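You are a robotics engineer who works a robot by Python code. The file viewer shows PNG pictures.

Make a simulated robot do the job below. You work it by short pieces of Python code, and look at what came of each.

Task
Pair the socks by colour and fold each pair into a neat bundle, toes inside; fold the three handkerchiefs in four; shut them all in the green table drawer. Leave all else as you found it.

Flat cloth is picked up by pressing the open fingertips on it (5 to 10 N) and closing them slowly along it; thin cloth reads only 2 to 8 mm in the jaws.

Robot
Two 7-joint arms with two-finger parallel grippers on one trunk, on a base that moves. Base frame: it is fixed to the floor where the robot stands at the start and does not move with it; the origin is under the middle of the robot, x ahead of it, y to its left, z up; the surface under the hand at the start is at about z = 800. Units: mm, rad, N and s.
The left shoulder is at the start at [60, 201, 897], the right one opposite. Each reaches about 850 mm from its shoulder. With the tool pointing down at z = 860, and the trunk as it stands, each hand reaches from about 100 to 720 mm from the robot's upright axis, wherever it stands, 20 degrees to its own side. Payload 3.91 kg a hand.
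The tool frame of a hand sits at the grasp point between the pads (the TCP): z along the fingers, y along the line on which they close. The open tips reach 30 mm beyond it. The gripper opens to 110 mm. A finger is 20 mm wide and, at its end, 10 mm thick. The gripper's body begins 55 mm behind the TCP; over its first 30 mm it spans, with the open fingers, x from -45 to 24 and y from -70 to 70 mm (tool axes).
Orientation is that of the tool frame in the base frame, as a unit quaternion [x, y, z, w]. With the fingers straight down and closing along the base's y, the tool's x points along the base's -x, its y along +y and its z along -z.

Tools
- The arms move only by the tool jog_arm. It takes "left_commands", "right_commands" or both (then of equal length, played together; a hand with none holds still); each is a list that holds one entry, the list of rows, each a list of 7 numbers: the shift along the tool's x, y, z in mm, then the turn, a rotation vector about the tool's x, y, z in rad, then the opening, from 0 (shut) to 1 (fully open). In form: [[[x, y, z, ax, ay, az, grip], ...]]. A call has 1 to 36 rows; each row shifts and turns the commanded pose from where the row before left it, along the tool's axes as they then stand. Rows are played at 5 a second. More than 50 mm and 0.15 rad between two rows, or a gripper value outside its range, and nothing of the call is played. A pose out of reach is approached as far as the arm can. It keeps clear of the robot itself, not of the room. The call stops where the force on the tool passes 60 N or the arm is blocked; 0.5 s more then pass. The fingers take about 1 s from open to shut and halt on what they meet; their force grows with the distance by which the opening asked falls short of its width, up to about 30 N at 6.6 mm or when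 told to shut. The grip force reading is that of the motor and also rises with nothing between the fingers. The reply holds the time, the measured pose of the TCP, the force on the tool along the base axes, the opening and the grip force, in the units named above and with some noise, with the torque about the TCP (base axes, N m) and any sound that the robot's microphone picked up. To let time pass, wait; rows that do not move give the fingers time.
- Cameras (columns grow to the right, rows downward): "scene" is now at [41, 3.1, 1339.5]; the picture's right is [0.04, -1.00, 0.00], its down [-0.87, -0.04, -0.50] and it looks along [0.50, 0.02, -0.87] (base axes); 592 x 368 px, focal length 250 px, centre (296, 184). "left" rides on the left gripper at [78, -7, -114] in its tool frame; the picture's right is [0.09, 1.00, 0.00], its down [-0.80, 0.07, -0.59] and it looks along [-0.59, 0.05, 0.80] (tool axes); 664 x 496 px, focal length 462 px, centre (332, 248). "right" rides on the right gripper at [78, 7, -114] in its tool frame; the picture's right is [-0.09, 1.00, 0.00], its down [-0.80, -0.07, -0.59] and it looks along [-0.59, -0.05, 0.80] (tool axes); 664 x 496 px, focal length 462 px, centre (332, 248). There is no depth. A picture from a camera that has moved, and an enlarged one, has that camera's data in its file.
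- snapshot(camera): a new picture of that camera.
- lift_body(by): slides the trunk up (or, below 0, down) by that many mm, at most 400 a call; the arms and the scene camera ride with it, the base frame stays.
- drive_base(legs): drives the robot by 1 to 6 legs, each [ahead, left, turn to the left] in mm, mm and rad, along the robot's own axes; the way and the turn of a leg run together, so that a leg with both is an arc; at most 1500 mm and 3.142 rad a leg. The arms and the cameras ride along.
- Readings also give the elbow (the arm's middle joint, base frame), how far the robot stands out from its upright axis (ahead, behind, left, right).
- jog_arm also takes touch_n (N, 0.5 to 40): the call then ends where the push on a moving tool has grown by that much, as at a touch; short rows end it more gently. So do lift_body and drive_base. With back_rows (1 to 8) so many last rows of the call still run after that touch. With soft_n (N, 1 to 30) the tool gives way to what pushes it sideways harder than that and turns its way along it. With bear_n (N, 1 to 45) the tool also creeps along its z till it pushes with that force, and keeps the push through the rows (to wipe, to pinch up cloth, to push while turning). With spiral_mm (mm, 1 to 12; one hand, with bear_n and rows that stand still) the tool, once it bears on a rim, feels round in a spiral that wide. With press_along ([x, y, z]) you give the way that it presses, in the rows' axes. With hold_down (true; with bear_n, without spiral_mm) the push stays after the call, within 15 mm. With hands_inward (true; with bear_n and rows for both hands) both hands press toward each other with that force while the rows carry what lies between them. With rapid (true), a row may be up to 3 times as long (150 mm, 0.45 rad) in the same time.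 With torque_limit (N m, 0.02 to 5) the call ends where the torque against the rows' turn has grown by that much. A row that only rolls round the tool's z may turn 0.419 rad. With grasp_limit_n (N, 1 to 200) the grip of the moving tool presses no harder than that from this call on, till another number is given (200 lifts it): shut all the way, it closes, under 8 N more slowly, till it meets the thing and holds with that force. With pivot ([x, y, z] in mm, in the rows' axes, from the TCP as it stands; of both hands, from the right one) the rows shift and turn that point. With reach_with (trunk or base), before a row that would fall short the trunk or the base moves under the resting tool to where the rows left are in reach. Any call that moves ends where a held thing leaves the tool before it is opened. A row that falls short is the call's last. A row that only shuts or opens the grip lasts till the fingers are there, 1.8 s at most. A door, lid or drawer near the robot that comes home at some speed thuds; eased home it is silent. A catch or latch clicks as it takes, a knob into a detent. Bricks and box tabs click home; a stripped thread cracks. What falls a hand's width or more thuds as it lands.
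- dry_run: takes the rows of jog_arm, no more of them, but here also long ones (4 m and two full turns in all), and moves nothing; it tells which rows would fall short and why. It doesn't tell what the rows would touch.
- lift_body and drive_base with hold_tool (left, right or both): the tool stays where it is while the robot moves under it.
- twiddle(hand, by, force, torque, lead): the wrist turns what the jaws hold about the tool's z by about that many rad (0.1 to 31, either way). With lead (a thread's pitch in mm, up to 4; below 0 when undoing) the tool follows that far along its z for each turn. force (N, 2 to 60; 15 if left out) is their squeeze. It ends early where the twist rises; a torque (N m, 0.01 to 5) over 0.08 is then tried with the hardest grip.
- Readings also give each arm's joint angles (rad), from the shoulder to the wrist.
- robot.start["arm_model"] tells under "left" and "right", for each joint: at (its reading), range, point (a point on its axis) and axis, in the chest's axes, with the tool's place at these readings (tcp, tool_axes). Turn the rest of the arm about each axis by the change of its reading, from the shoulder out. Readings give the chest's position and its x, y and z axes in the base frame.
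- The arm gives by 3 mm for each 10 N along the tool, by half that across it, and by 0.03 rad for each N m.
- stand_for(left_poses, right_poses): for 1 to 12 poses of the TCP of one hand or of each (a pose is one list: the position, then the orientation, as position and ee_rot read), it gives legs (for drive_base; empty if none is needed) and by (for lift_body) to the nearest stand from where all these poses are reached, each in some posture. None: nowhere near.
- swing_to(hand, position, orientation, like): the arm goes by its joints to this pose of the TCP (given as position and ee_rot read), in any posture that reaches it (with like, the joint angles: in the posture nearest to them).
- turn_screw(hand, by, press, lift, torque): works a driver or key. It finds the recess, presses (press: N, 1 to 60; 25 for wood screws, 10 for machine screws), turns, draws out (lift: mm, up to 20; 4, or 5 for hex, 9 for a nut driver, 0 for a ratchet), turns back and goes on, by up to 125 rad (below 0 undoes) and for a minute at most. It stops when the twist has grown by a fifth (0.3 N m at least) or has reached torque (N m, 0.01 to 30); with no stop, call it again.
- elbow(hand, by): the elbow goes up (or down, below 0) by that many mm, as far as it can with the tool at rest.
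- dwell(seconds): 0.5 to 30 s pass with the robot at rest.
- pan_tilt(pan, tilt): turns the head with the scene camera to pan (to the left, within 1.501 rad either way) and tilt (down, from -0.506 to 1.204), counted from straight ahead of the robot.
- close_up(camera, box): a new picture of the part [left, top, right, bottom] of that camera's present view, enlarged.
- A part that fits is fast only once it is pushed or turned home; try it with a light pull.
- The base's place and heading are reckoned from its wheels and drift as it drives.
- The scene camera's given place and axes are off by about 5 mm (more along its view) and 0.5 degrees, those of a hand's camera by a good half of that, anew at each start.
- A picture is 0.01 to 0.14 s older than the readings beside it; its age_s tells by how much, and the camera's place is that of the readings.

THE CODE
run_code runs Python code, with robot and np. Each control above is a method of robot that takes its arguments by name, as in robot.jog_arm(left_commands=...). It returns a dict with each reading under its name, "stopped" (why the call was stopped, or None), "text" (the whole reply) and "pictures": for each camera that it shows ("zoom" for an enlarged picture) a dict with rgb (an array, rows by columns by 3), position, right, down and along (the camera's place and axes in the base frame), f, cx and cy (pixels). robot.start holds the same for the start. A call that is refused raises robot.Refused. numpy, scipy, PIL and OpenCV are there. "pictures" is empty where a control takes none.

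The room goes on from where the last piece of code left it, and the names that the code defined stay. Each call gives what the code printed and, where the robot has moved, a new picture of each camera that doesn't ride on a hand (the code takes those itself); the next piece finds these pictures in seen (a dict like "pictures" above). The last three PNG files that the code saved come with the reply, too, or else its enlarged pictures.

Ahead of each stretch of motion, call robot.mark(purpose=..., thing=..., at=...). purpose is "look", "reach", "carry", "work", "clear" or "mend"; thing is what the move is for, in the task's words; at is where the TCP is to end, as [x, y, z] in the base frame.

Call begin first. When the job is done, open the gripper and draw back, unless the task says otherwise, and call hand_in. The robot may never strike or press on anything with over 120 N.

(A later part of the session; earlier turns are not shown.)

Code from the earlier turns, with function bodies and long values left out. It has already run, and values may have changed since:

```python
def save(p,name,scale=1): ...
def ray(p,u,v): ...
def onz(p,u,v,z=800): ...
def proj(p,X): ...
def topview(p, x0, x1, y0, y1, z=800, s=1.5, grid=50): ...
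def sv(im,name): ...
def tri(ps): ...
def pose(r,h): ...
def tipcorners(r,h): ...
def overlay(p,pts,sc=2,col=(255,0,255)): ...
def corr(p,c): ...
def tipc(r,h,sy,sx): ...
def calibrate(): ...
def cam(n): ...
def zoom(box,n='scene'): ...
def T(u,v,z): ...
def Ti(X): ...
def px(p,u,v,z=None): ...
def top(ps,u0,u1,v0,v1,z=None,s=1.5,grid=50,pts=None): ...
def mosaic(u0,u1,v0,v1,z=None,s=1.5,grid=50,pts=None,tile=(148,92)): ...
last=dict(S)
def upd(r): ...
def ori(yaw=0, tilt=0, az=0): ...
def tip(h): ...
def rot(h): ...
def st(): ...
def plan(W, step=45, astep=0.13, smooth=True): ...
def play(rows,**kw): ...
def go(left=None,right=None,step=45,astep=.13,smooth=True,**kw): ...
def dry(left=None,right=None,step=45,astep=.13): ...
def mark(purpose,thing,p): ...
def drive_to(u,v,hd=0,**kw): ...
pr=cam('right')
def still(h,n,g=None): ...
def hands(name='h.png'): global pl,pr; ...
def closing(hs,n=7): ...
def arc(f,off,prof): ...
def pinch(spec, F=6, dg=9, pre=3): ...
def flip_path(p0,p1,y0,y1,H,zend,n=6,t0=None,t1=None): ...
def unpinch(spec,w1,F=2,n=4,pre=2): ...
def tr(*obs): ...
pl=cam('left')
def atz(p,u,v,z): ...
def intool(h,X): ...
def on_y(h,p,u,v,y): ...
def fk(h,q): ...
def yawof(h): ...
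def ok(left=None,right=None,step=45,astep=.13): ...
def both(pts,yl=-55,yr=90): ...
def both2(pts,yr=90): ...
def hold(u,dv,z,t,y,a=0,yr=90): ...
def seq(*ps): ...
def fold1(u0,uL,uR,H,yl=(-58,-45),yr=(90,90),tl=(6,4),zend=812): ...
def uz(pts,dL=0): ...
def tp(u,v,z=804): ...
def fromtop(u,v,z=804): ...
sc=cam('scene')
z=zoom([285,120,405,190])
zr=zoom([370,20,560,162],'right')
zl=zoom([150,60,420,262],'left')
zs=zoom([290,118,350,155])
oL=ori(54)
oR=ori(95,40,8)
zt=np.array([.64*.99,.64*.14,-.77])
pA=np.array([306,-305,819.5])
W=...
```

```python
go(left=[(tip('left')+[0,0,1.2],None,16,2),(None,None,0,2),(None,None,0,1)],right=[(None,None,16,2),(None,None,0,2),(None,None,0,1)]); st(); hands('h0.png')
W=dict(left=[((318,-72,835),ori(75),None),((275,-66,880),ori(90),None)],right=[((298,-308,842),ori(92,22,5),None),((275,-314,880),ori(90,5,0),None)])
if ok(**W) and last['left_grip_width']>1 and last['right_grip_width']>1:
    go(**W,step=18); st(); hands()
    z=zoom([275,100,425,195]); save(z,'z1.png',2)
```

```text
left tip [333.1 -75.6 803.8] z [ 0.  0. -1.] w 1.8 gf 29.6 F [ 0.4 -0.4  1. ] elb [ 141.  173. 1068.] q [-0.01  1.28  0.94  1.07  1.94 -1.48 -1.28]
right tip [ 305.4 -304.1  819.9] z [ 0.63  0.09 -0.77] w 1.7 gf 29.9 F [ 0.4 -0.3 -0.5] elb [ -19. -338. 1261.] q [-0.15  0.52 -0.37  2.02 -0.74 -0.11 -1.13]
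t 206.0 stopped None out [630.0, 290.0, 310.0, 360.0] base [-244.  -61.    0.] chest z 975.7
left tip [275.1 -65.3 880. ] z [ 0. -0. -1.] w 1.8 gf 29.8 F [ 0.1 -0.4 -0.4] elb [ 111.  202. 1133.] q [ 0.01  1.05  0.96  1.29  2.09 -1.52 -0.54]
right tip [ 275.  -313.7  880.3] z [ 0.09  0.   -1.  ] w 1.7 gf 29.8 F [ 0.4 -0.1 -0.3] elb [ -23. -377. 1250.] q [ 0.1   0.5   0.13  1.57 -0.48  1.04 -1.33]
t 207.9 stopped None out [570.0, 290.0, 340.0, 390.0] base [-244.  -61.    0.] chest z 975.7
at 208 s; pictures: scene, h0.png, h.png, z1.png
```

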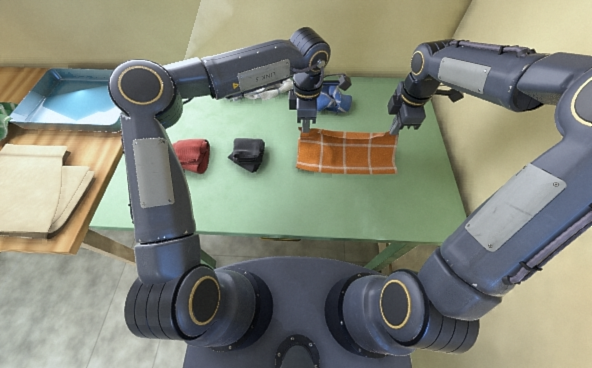

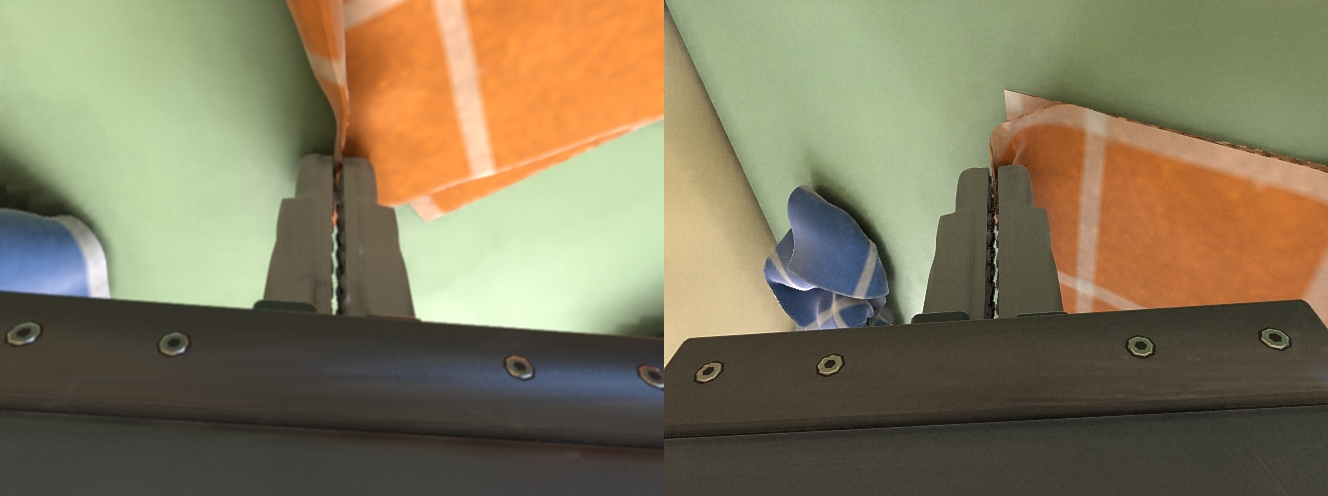

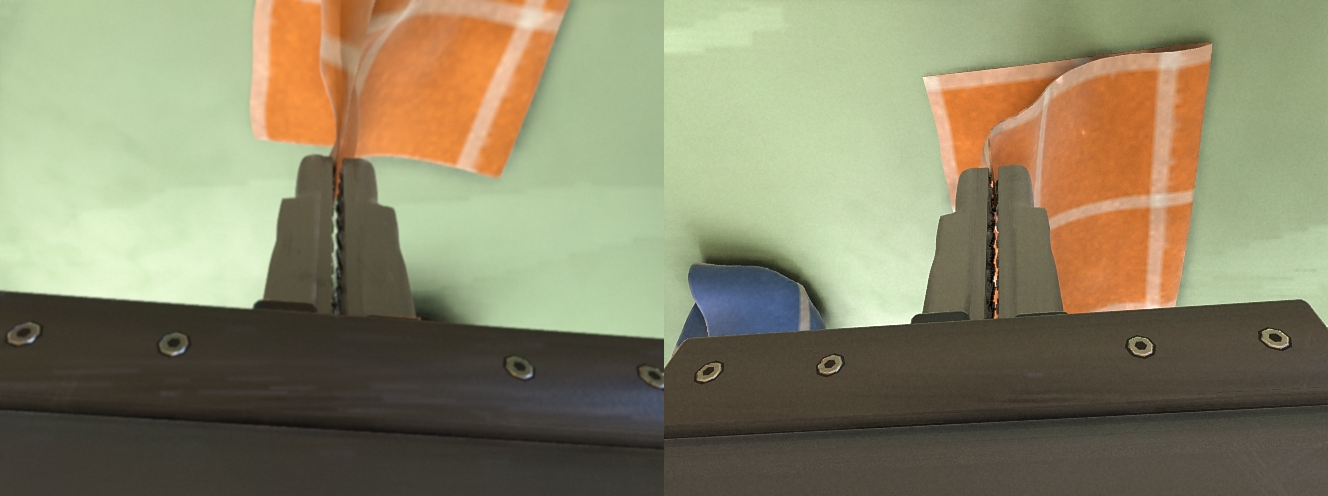

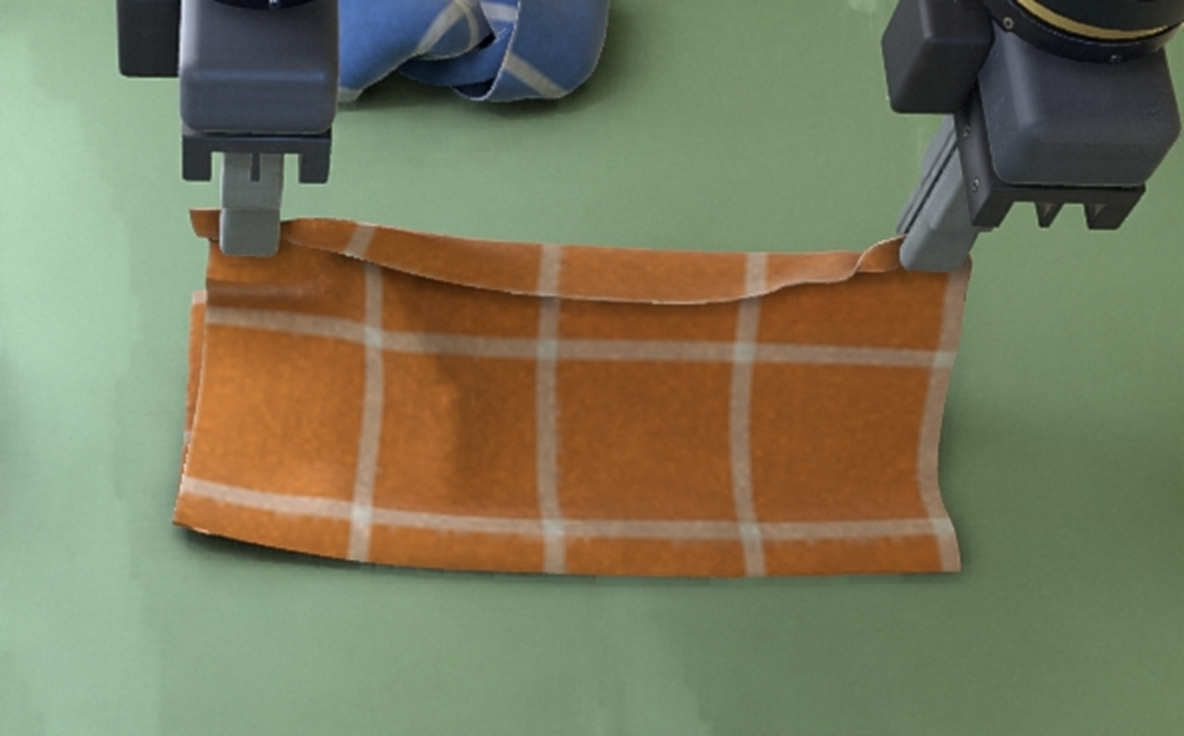

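```python
go(left=[((235,-62,922),None,None),((190,-59,942),None,None)],right=[((235,-319,922),None,None),((190,-322,942),None,None)],step=20); st()
z=zoom([275,100,425,195]); save(z,'z1.png',2); hands()
```

```text
left tip [189.2 -60.6 942.4] z [ 0.   -0.01 -1.  ] w 1.8 gf 30.0 F [-0.1 -3.3 -0.9] elb [  72.  232. 1181.] q [ 0.05  0.85  1.09  1.54  2.22 -1.56 -0.38]
right tip [ 189.6 -321.2  941.3] z [ 0.09  0.01 -1.  ] w 1.7 gf 30.3 F [ 0.3  3.2 -0.1] elb [-120. -380. 1287.] q [ 0.11  0.19  0.16  1.79 -0.42  1.12 -1.36]
t 210.1 stopped None out [490.0, 290.0, 360.0, 390.0] base [-244.  -61.    0.] chest z 976.9
at 211 s; pictures: scene, z1.png, h.png
```

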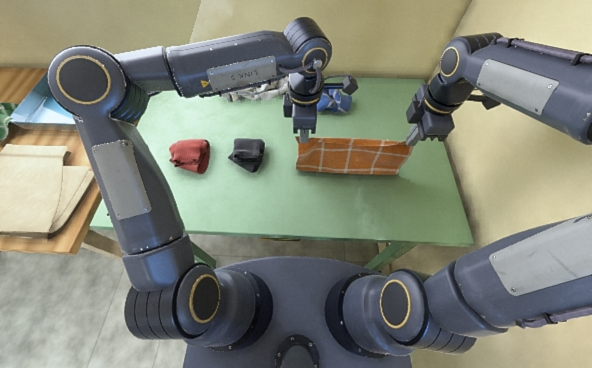

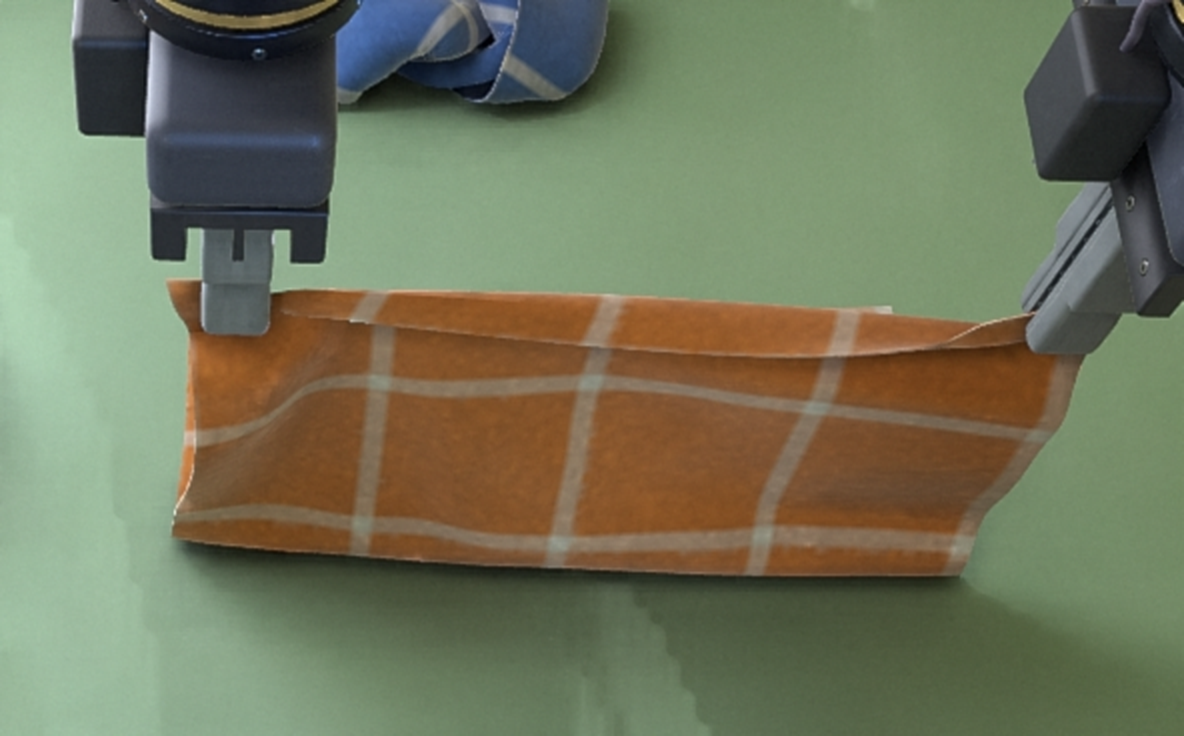

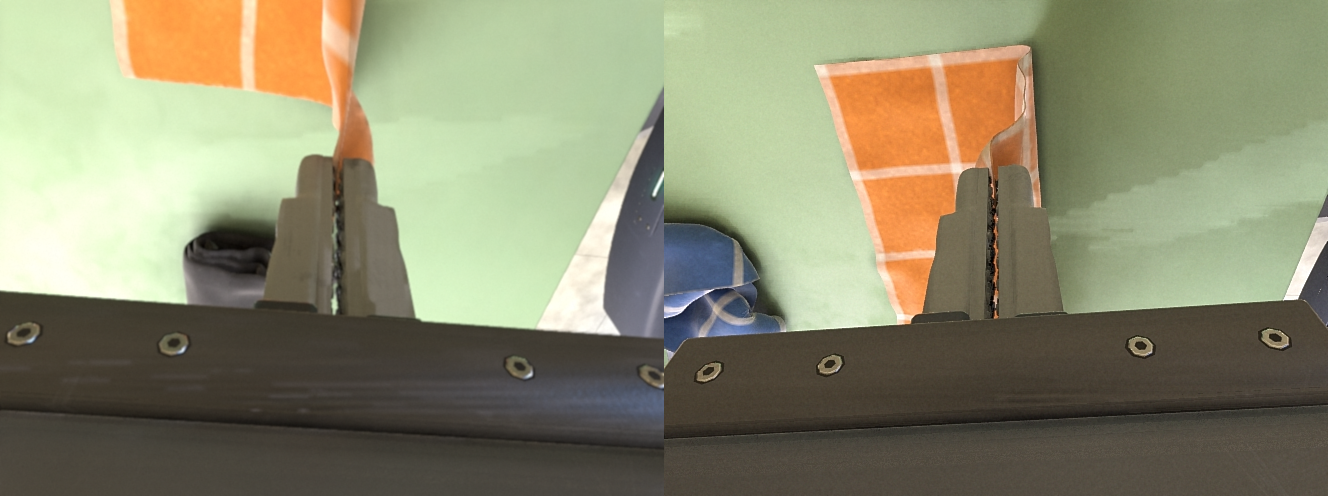

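```python
oL=ori(90,22,-90); oR=ori(90,16,90)
W=dict(left=[((170,-62,938),oL,None)],right=[((170,-318,938),oR,None)])
if ok(**W):
    go(**W,astep=.08); st()
    z=zoom([275,100,425,195]); save(z,'z1.png',2); hands()
```

```text
left tip [170.5 -60.3 937.7] z [ 0.   -0.37 -0.93] w 1.8 gf 30.0 F [-0.1 -2.1 -0.8] elb [  44.  314. 1162.] q [ 0.41  0.81  1.3   1.78  2.32 -1.21 -0.44]
right tip [ 170.3 -318.5  938. ] z [-0.    0.27 -0.96] w 1.7 gf 29.8 F [ 0.1  1.8 -0.4] elb [-120. -389. 1283.] q [ 0.26  0.2   0.14  1.75 -0.11  1.19 -1.66]
t 212.2 stopped None out [470.0, 290.0, 440.0, 400.0] base [-244.  -61.    0.] chest z 976.9
at 213 s; pictures: scene, z1.png, h.png
```

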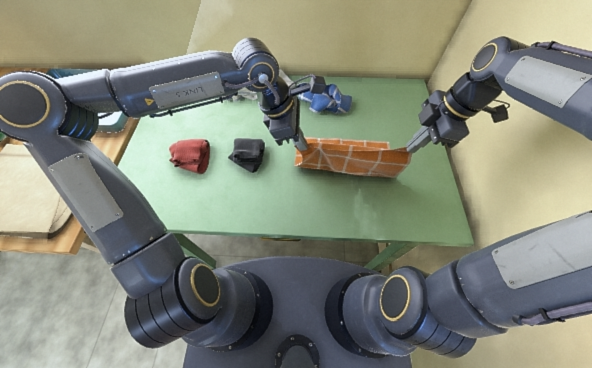

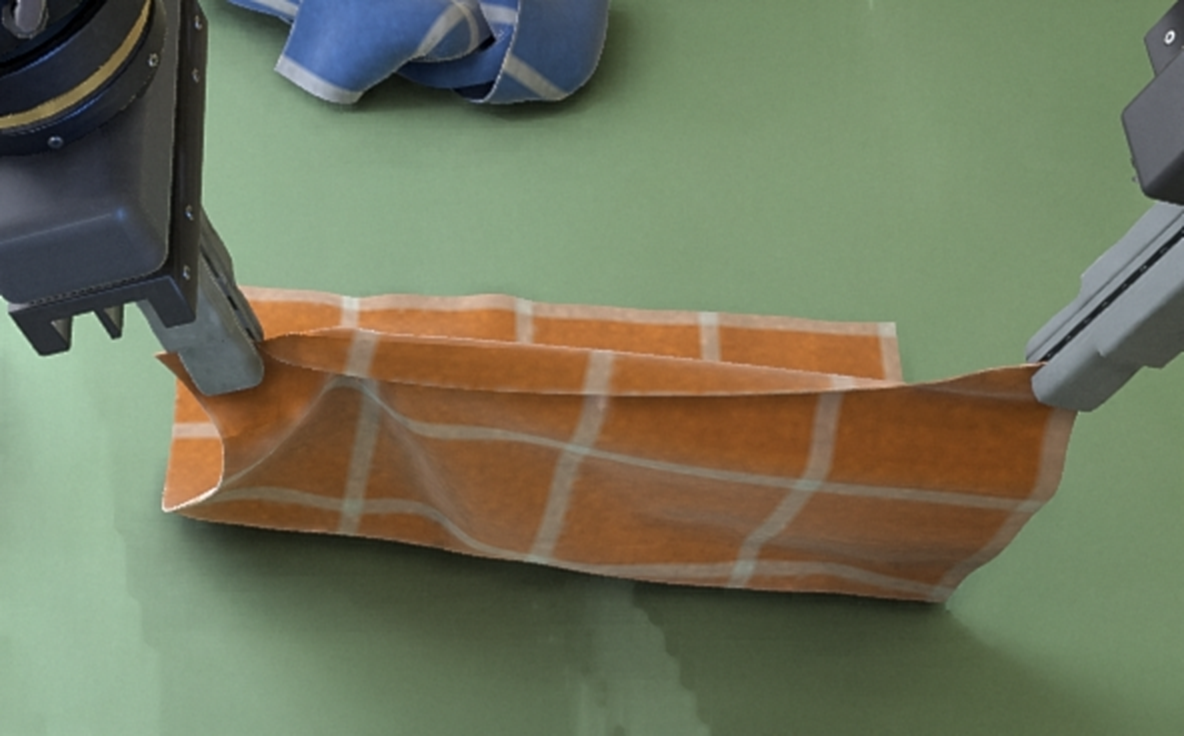

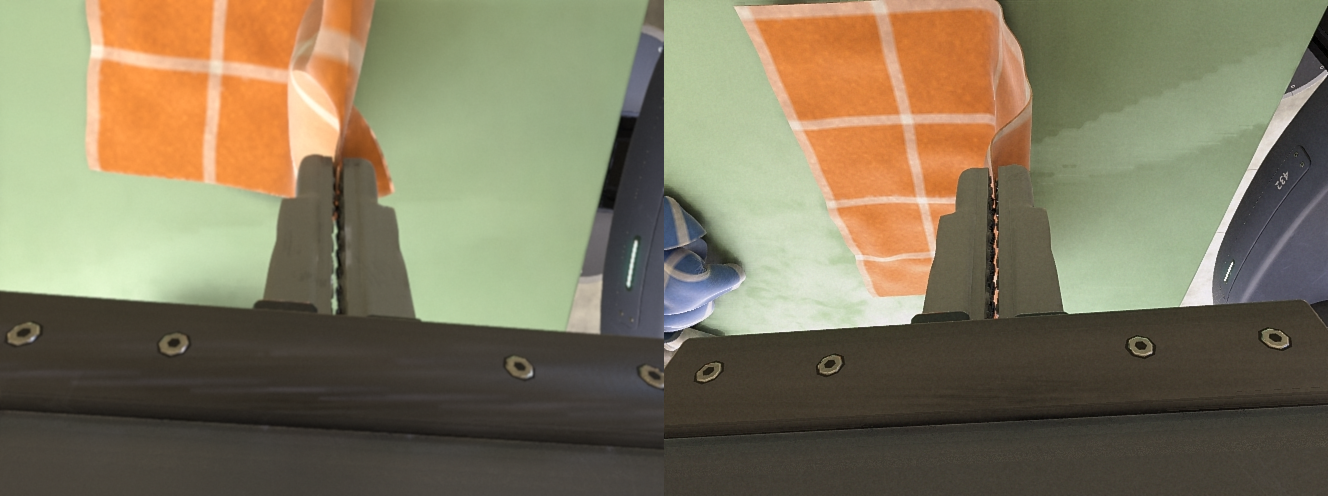

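```python
vL,vR=-60,-319
oL=ori(90,10,-90); oR=ori(90,10,90)
W=dict(left=[((95,vL,885),oL,None),((45,vL,838),None,None),((15,vL,818),None,None)],right=[((95,vR,885),oR,None),((45,vR,838),None,None),((15,vR,818),None,None)])
if ok(**W):
    go(**W,step=22); st(); hands()
    sv(mosaic(-20,380,-400,20,s=2.2,z=802),'top.png')
```

```text
left tip [ 15.  -60.9 818.1] z [-0.   -0.17 -0.99] w 1.8 gf 29.9 F [ 0.  -2.  -0.4] elb [  54.  256. 1190.] q [ 0.14  0.78  1.08  2.3   2.06 -0.94  0.17]
right tip [  15.3 -319.7  817.4] z [ 0.    0.17 -0.99] w 1.7 gf 30.4 F [0.4 1.7 0.1] elb [-180. -377. 1293.] q [ 0.36  0.01  0.02  2.41 -0.27  0.68 -1.7 ]
t 215.8 stopped None out [380.0, 290.0, 390.0, 390.0] base [-244.  -61.    0.] chest z 976.1
at 216 s; pictures: scene, h.png, top.png
```

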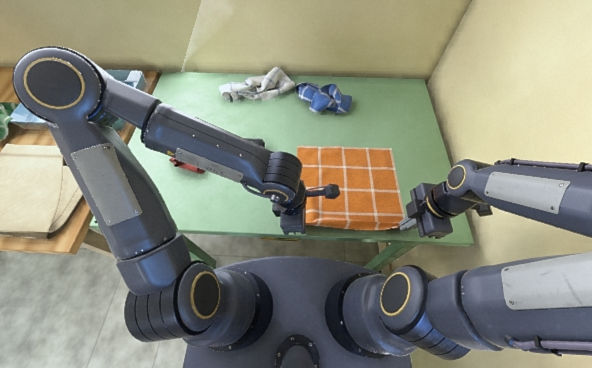

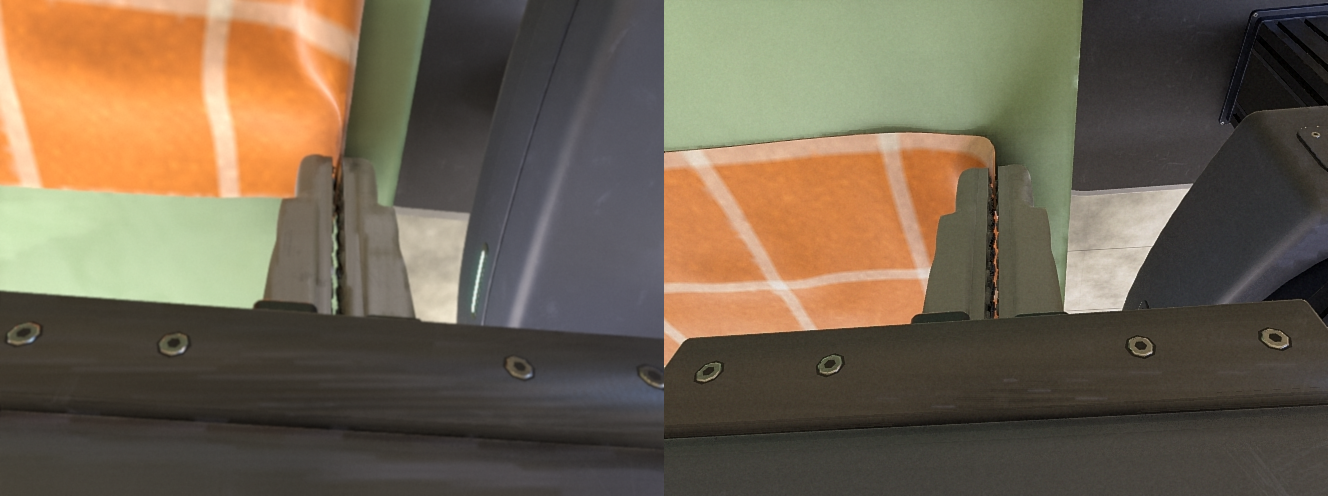

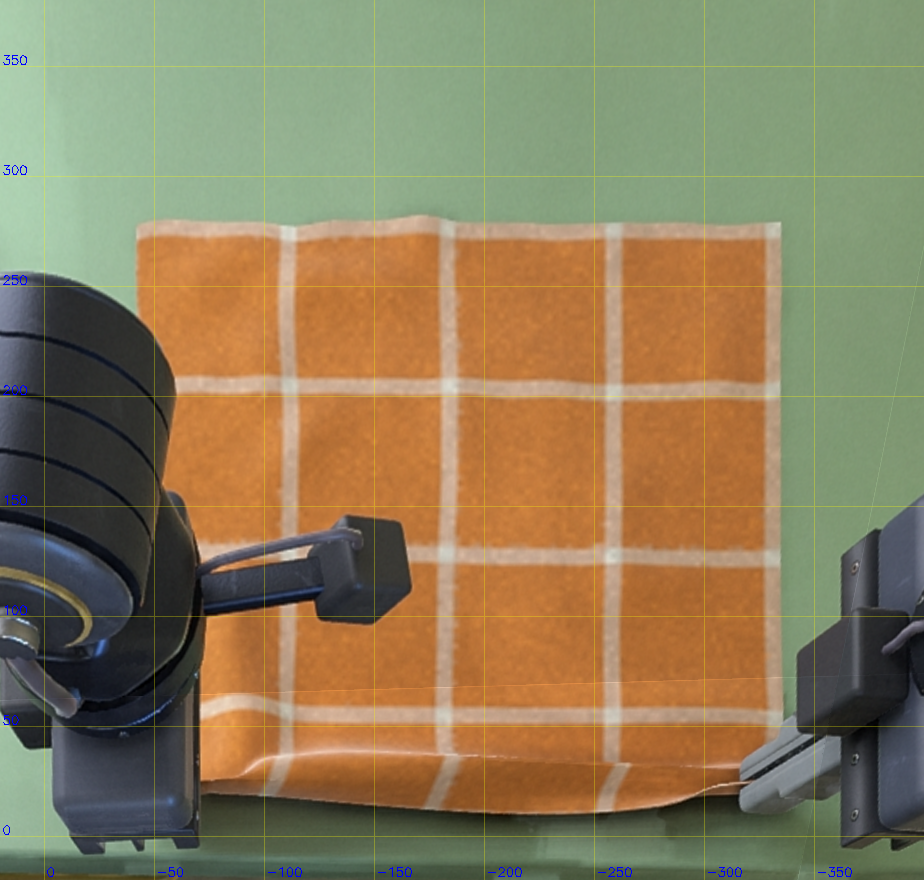

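```python
mark('work','orange handkerchief',(250,vL,810))
oL=ori(90,28,-90); oR=ori(90,16,90)
W=dict(left=[((55,-61,856),ori(90,16,-90),None),((100,-60,897),ori(90,24,-90),None),((131,-57,914),oL,None)],right=[((55,vR,856),ori(90,12,90),None),((100,vR,897),ori(90,15,90),None),((131,vR-1,914),oR,None)])
if ok(**W):
    go(**W,step=20); st(); hands()
    z=zoom([275,110,435,210]); save(z,'z1.png',2)
```

```text
left tip [131.9 -57.8 914. ] z [-0.   -0.48 -0.88] w 1.8 gf 29.4 F [-0.3 -5.1 -1. ] elb [  26.  347. 1148.] q [ 0.57  0.82  1.38  1.99  2.31 -1.02 -0.4 ]
right tip [ 131.4 -318.4  915.1] z [-0.01  0.28 -0.96] w 1.7 gf 29.3 F [0.6 4.7 0. ] elb [-145. -385. 1288.] q [ 0.27  0.12  0.1   1.91 -0.09  1.11 -1.71]
t 218.1 stopped None out [430.0, 290.0, 480.0, 400.0] base [-244.  -61.    0.] chest z 976.1
at 218 s; pictures: scene, h.png, z1.png
```

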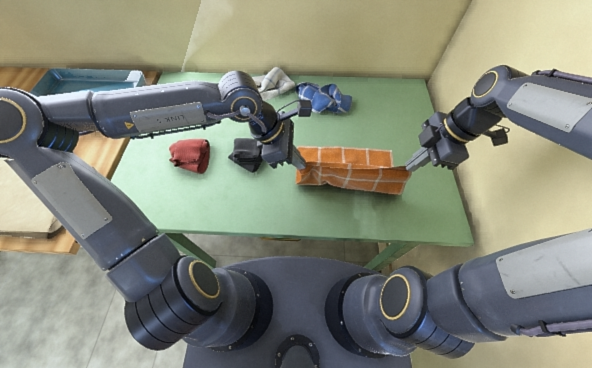

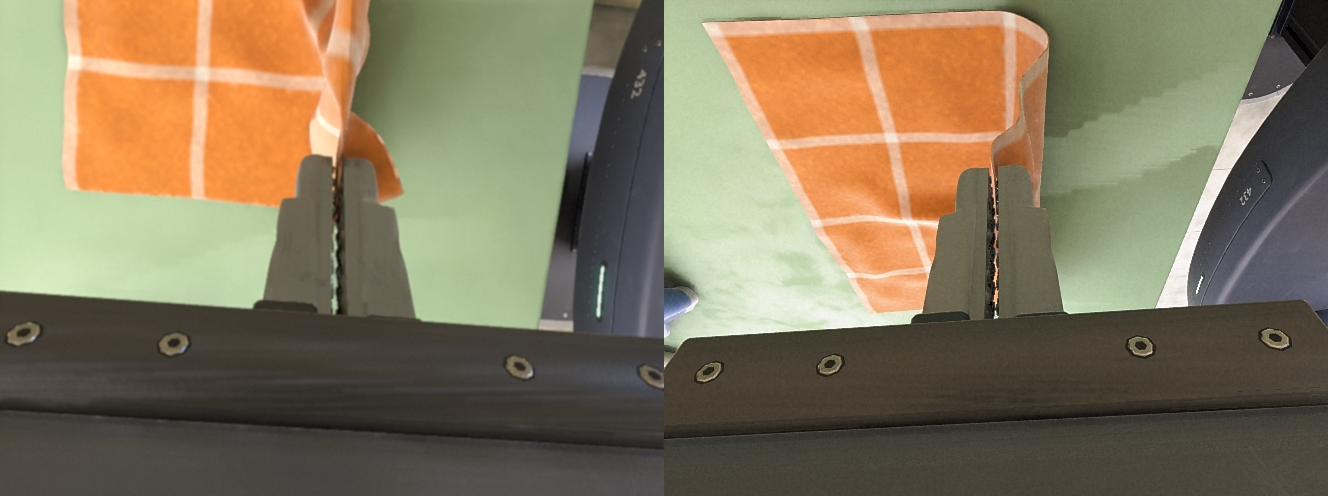

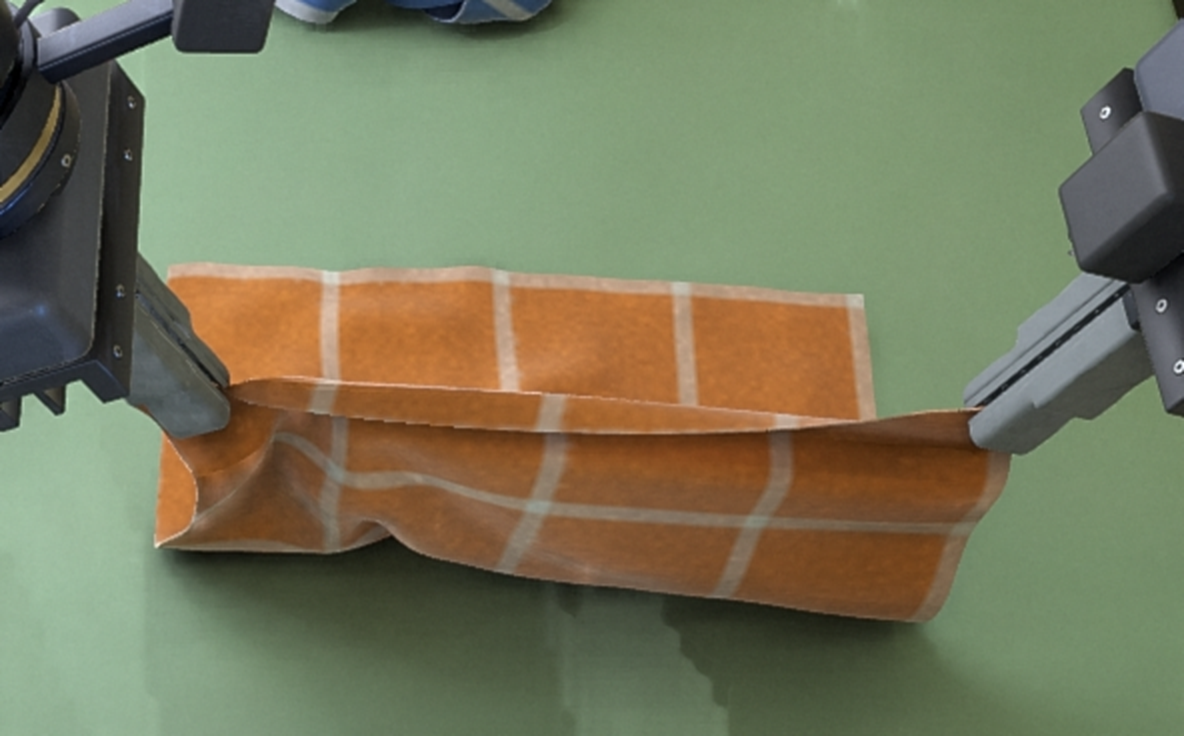

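```python
oL=ori(90); oR=ori(90,6,90)
W=dict(left=[((112,-62,900),oL,None)],right=[((114,-320,906),oR,None)])
if ok(**W):
    go(**W,astep=.1); st(); hands()
    z=zoom([275,110,435,210]); save(z,'z1.png',2)
```

```text
left tip [111.  -60.8 899.8] z [-0.    0.01 -1.  ] w 1.8 gf 30.4 F [ 0.1 -3.  -0.3] elb [  57.  241. 1194.] q [ 0.07  0.79  1.1   1.86  2.25 -1.39 -0.17]
right tip [ 114.6 -322.5  905.6] z [ 0.01  0.1  -0.99] w 1.7 gf 29.6 F [0.2 2.6 0. ] elb [-160. -380. 1291.] q [ 0.2   0.07  0.12  2.02 -0.3   1.04 -1.5 ]
t 220.1 stopped None out [410.0, 290.0, 360.0, 390.0] base [-244.  -61.    0.] chest z 976.1
at 220 s; pictures: scene, h.png, z1.png
```

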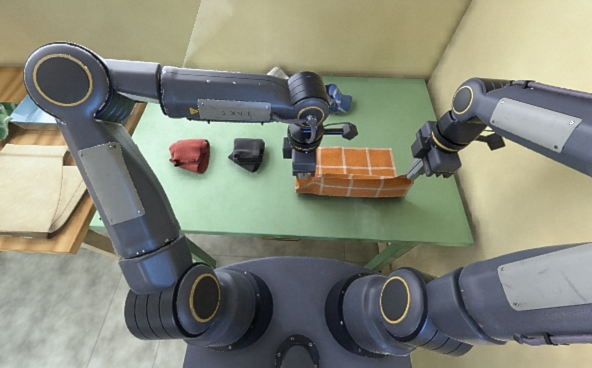

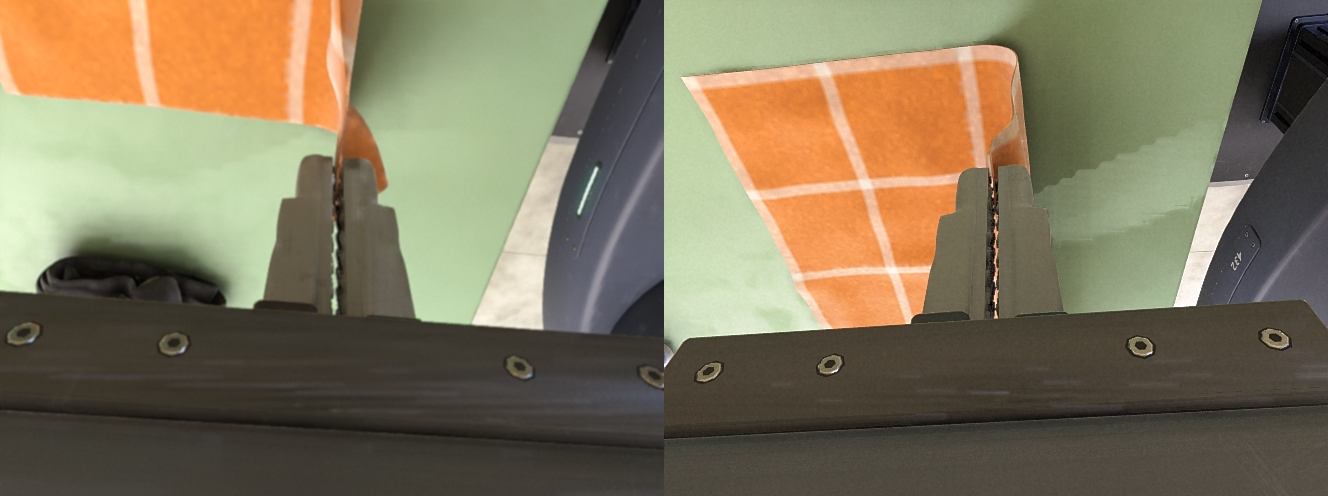

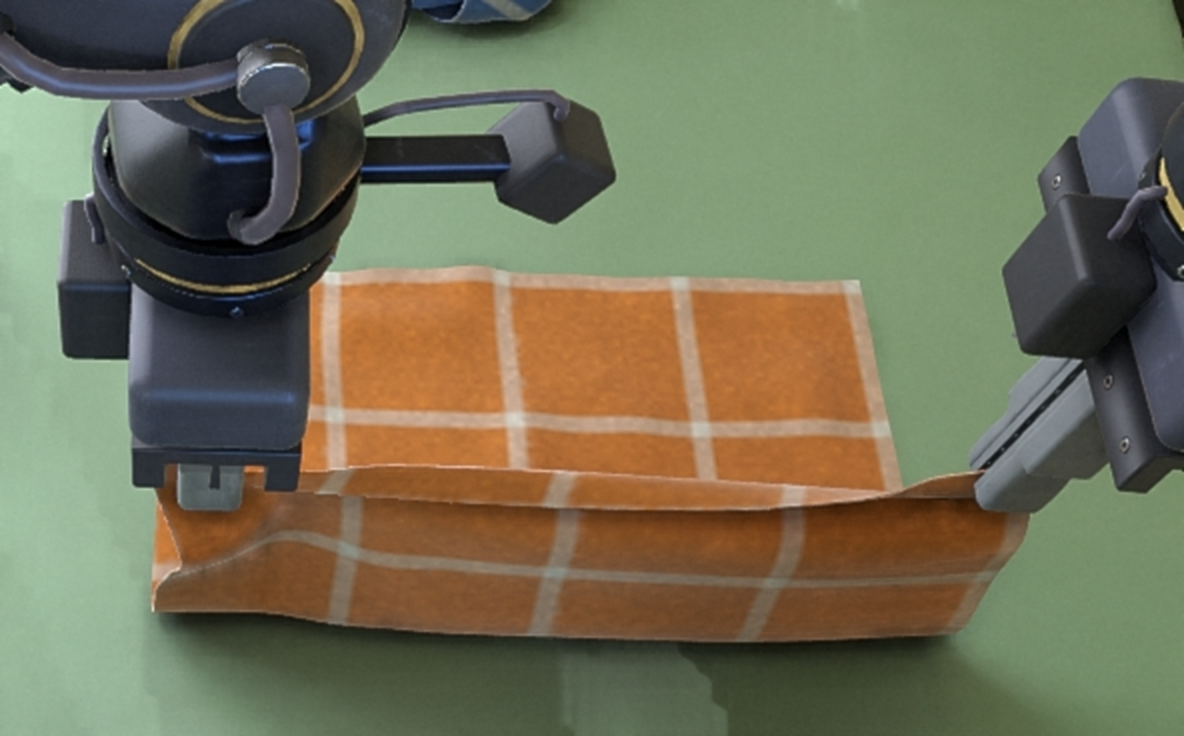

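```python
vL,vR=-62.5,-319.5
pts=[(143,901,0),(182,881,8),(214,852,16),(236,826,22)]
W=dict(left=[((u-2,vL,z-2),ori(90,t,180),None) for u,z,t in pts],right=[((u,vR,z),ori(90,t,180),None) for u,z,t in pts])
if ok(**W):
    go(**W,step=18); st(); hands()
    sv(mosaic(80,330,-400,20,s=2.6,z=803),'top.png')
```

```text
left tip [234.3 -62.8 824.2] z [-0.37  0.   -0.93] w 1.8 gf 30.2 F [ 0.5 -0.7 -0.4] elb [ 137.  188. 1077.] q [ 0.03  1.24  0.94  1.14  2.26 -1.69 -0.63]
right tip [ 235.2 -319.3  824.4] z [-0.37 -0.01 -0.93] w 1.7 gf 29.7 F [-0.6 -0.2 -0.2] elb [  51. -370. 1193.] q [ 0.12  0.78  0.1   1.33 -0.42  1.45 -1.4 ]
t 222.8 stopped None out [630.0, 290.0, 320.0, 380.0] base [-244.  -61.    0.] chest z 976.5
at 223 s; pictures: scene, h.png, top.png
```

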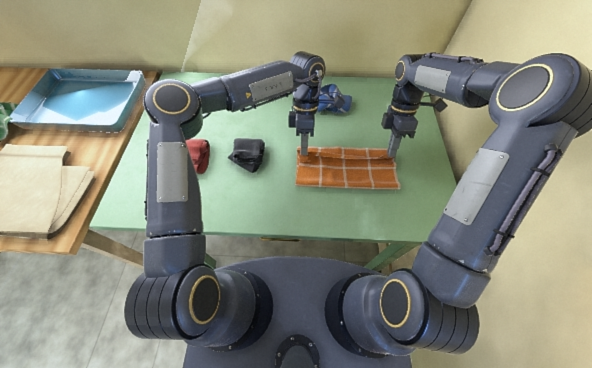

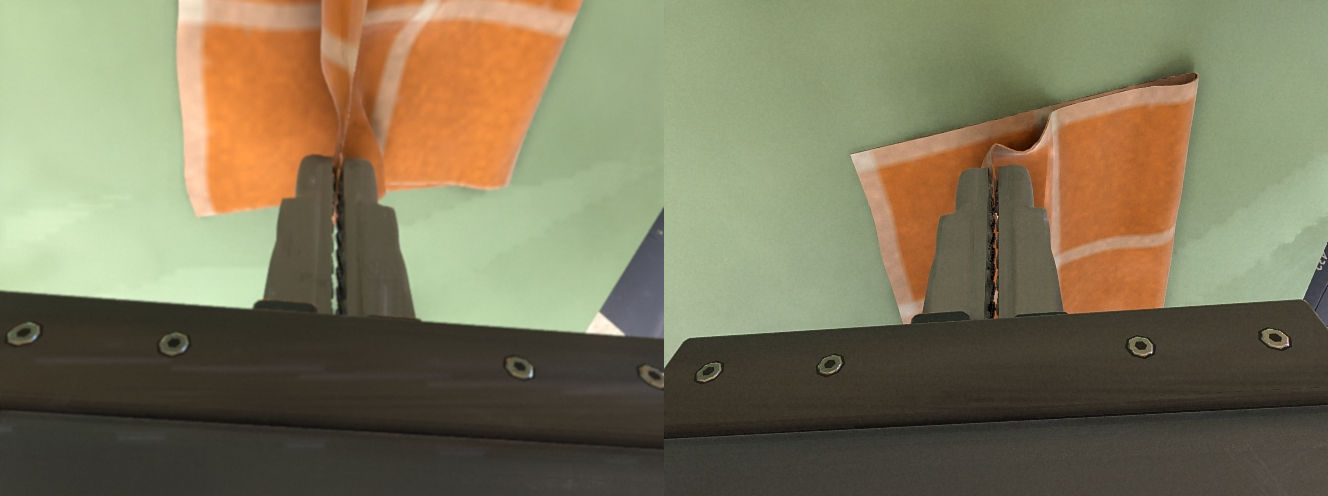

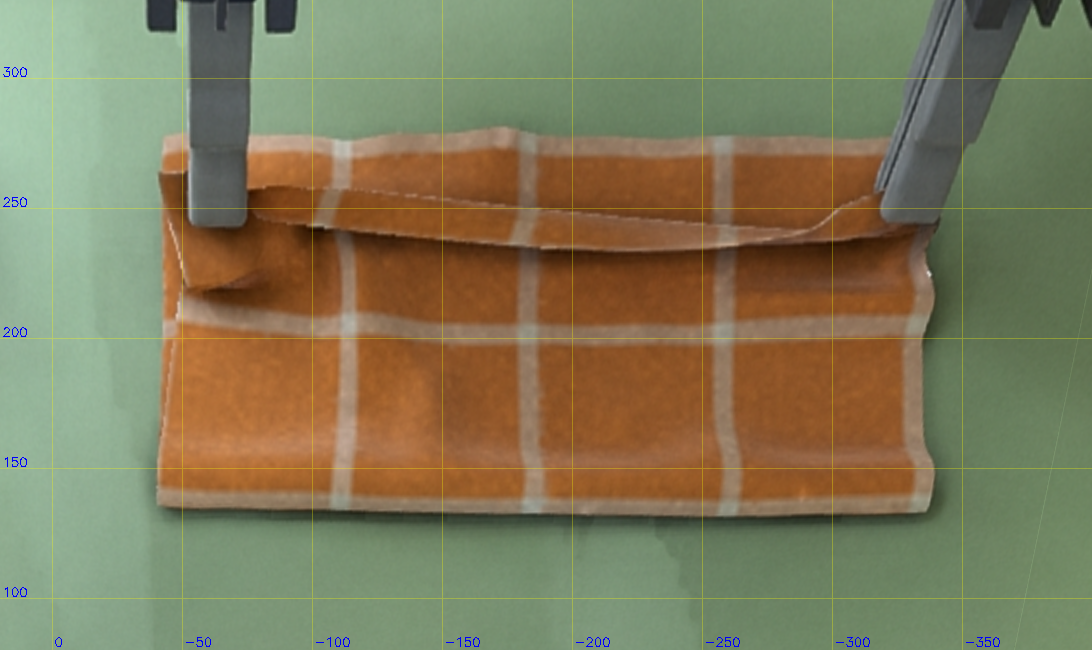

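```python
pts=[(248,817,28),(258,810,33)]
W=dict(left=[((u,vL+1,z),ori(90,t,180),None) for u,z,t in pts],right=[((u-2,vR-1,z),ori(90,t,180),None) for u,z,t in pts])
d=np.array([np.sin(np.radians(33)),0,np.cos(np.radians(33))])
W2=dict(left=[(np.array([258,vL+1,810])+5*d,None,16,2),(np.array([258,vL+1,810])+45*d,ori(90,20,180),22)],right=[(np.array([256,vR-1,810])+5*d,None,16,2),(np.array([256,vR-1,810])+45*d,ori(90,20,180),22)])
if ok(left=W['left']+W2['left'],right=W['right']+W2['right']):
    go(**W,step=10); hands('h0.png')
    mark('clear','orange handkerchief',(282,vL,848))
    go(**W2,step=18); st(); hands()
    sv(mosaic(80,330,-400,20,s=2.6,z=803),'top.png')
```

```text
left tip [282.5 -61.1 847.1] z [-0.35  0.01 -0.94] w 22.0 gf 0.1 F [ 0.5 -0.3 -0.3] elb [ 140.  158. 1077.] q [-0.06  1.27  0.92  0.88  2.23 -1.8  -0.76]
right tip [ 280.2 -321.2  848. ] z [-0.34 -0.01 -0.94] w 22.2 gf 0.1 F [-0.7 -0.5 -0.3] elb [  68. -360. 1179.] q [ 0.09  0.84  0.11  1.11 -0.42  1.56 -1.44]
t 225.8 stopped None out [670.0, 290.0, 300.0, 370.0] base [-244.  -61.    0.] chest z 976.5
at 226 s; pictures: scene, h0.png, h.png, top.png
```

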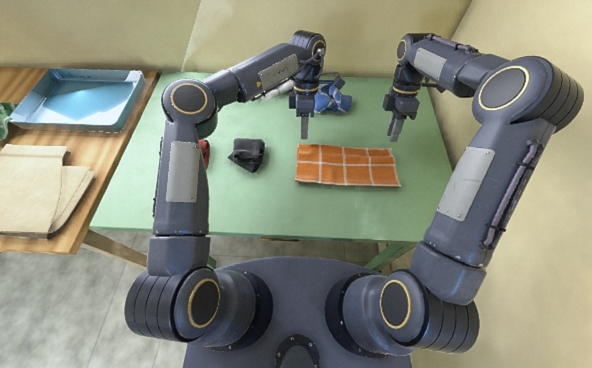

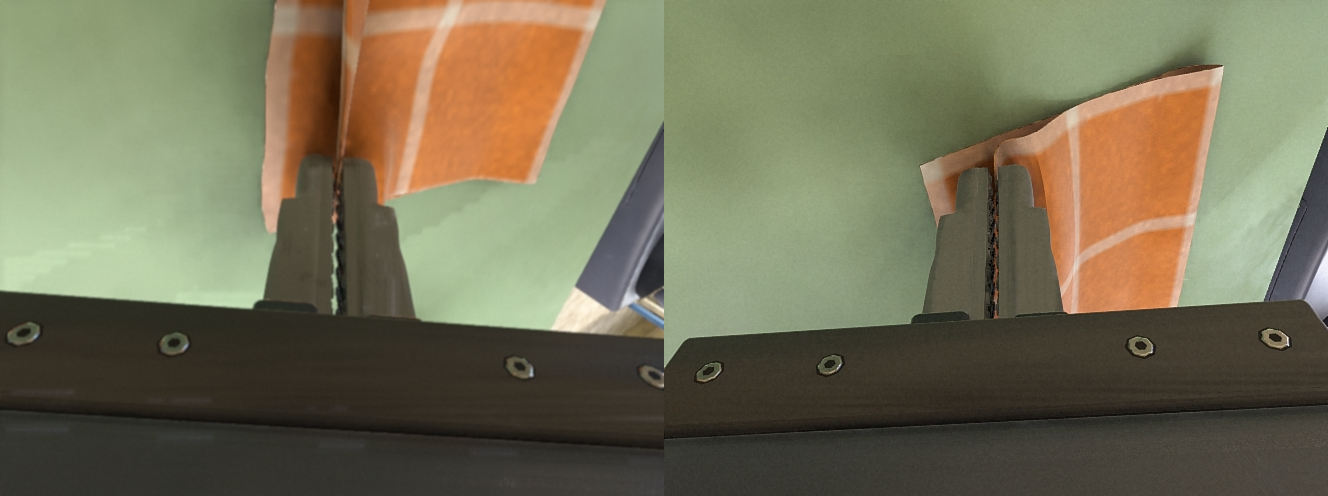

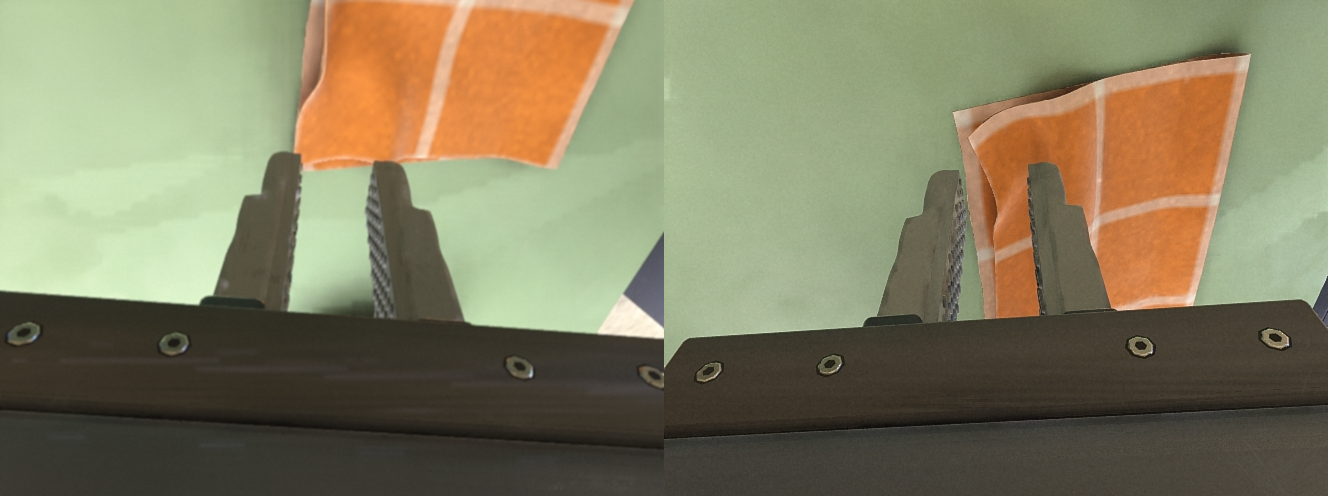

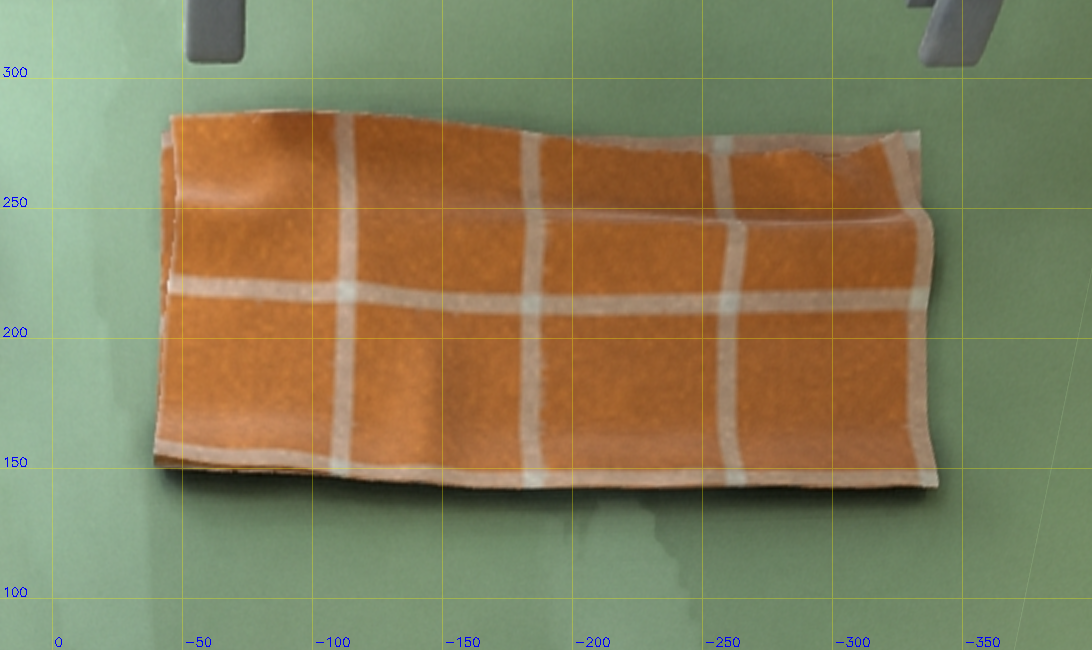

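```python
W=dict(left=[((270,60,900),ori(45,0,0),None),((230,190,930),ori(10),None),((200,240,940),ori(0),None)],right=[((255,-250,875),ori(55,5,180),30),((222,-130,862),ori(10),None),((212,-61,835),ori(0),None)])
if ok(**W):
    mark('reach','orange handkerchief',(212,-61,803))
    go(**W); st(); hands()
    sv(top([pr],120,300,-160,0,z=802.5,s=4,grid=10),'top.png')
```

```text
left tip [200.4 240.7 938.4] z [ 0.01 -0.01 -1.  ] w 22.0 gf 0.0 F [ 0.2 -0.4 -0.2] elb [ -65.  410. 1148.] q [ 1.02  0.73  1.52  1.66  2.11 -1.65 -2.57]
right tip [213.  -58.9 835.4] z [-0. -0. -1.] w 30.2 gf 0.1 F [ 0.3 -0.3 -0.1] elb [  10. -217. 1251.] q [-0.61  0.77 -0.15  1.6  -0.25  0.96  0.66]
t 230.2 stopped None out [510.0, 290.0, 550.0, 300.0] base [-244.  -61.    0.] chest z 976.3
at 230 s; pictures: scene, h.png, top.png
```

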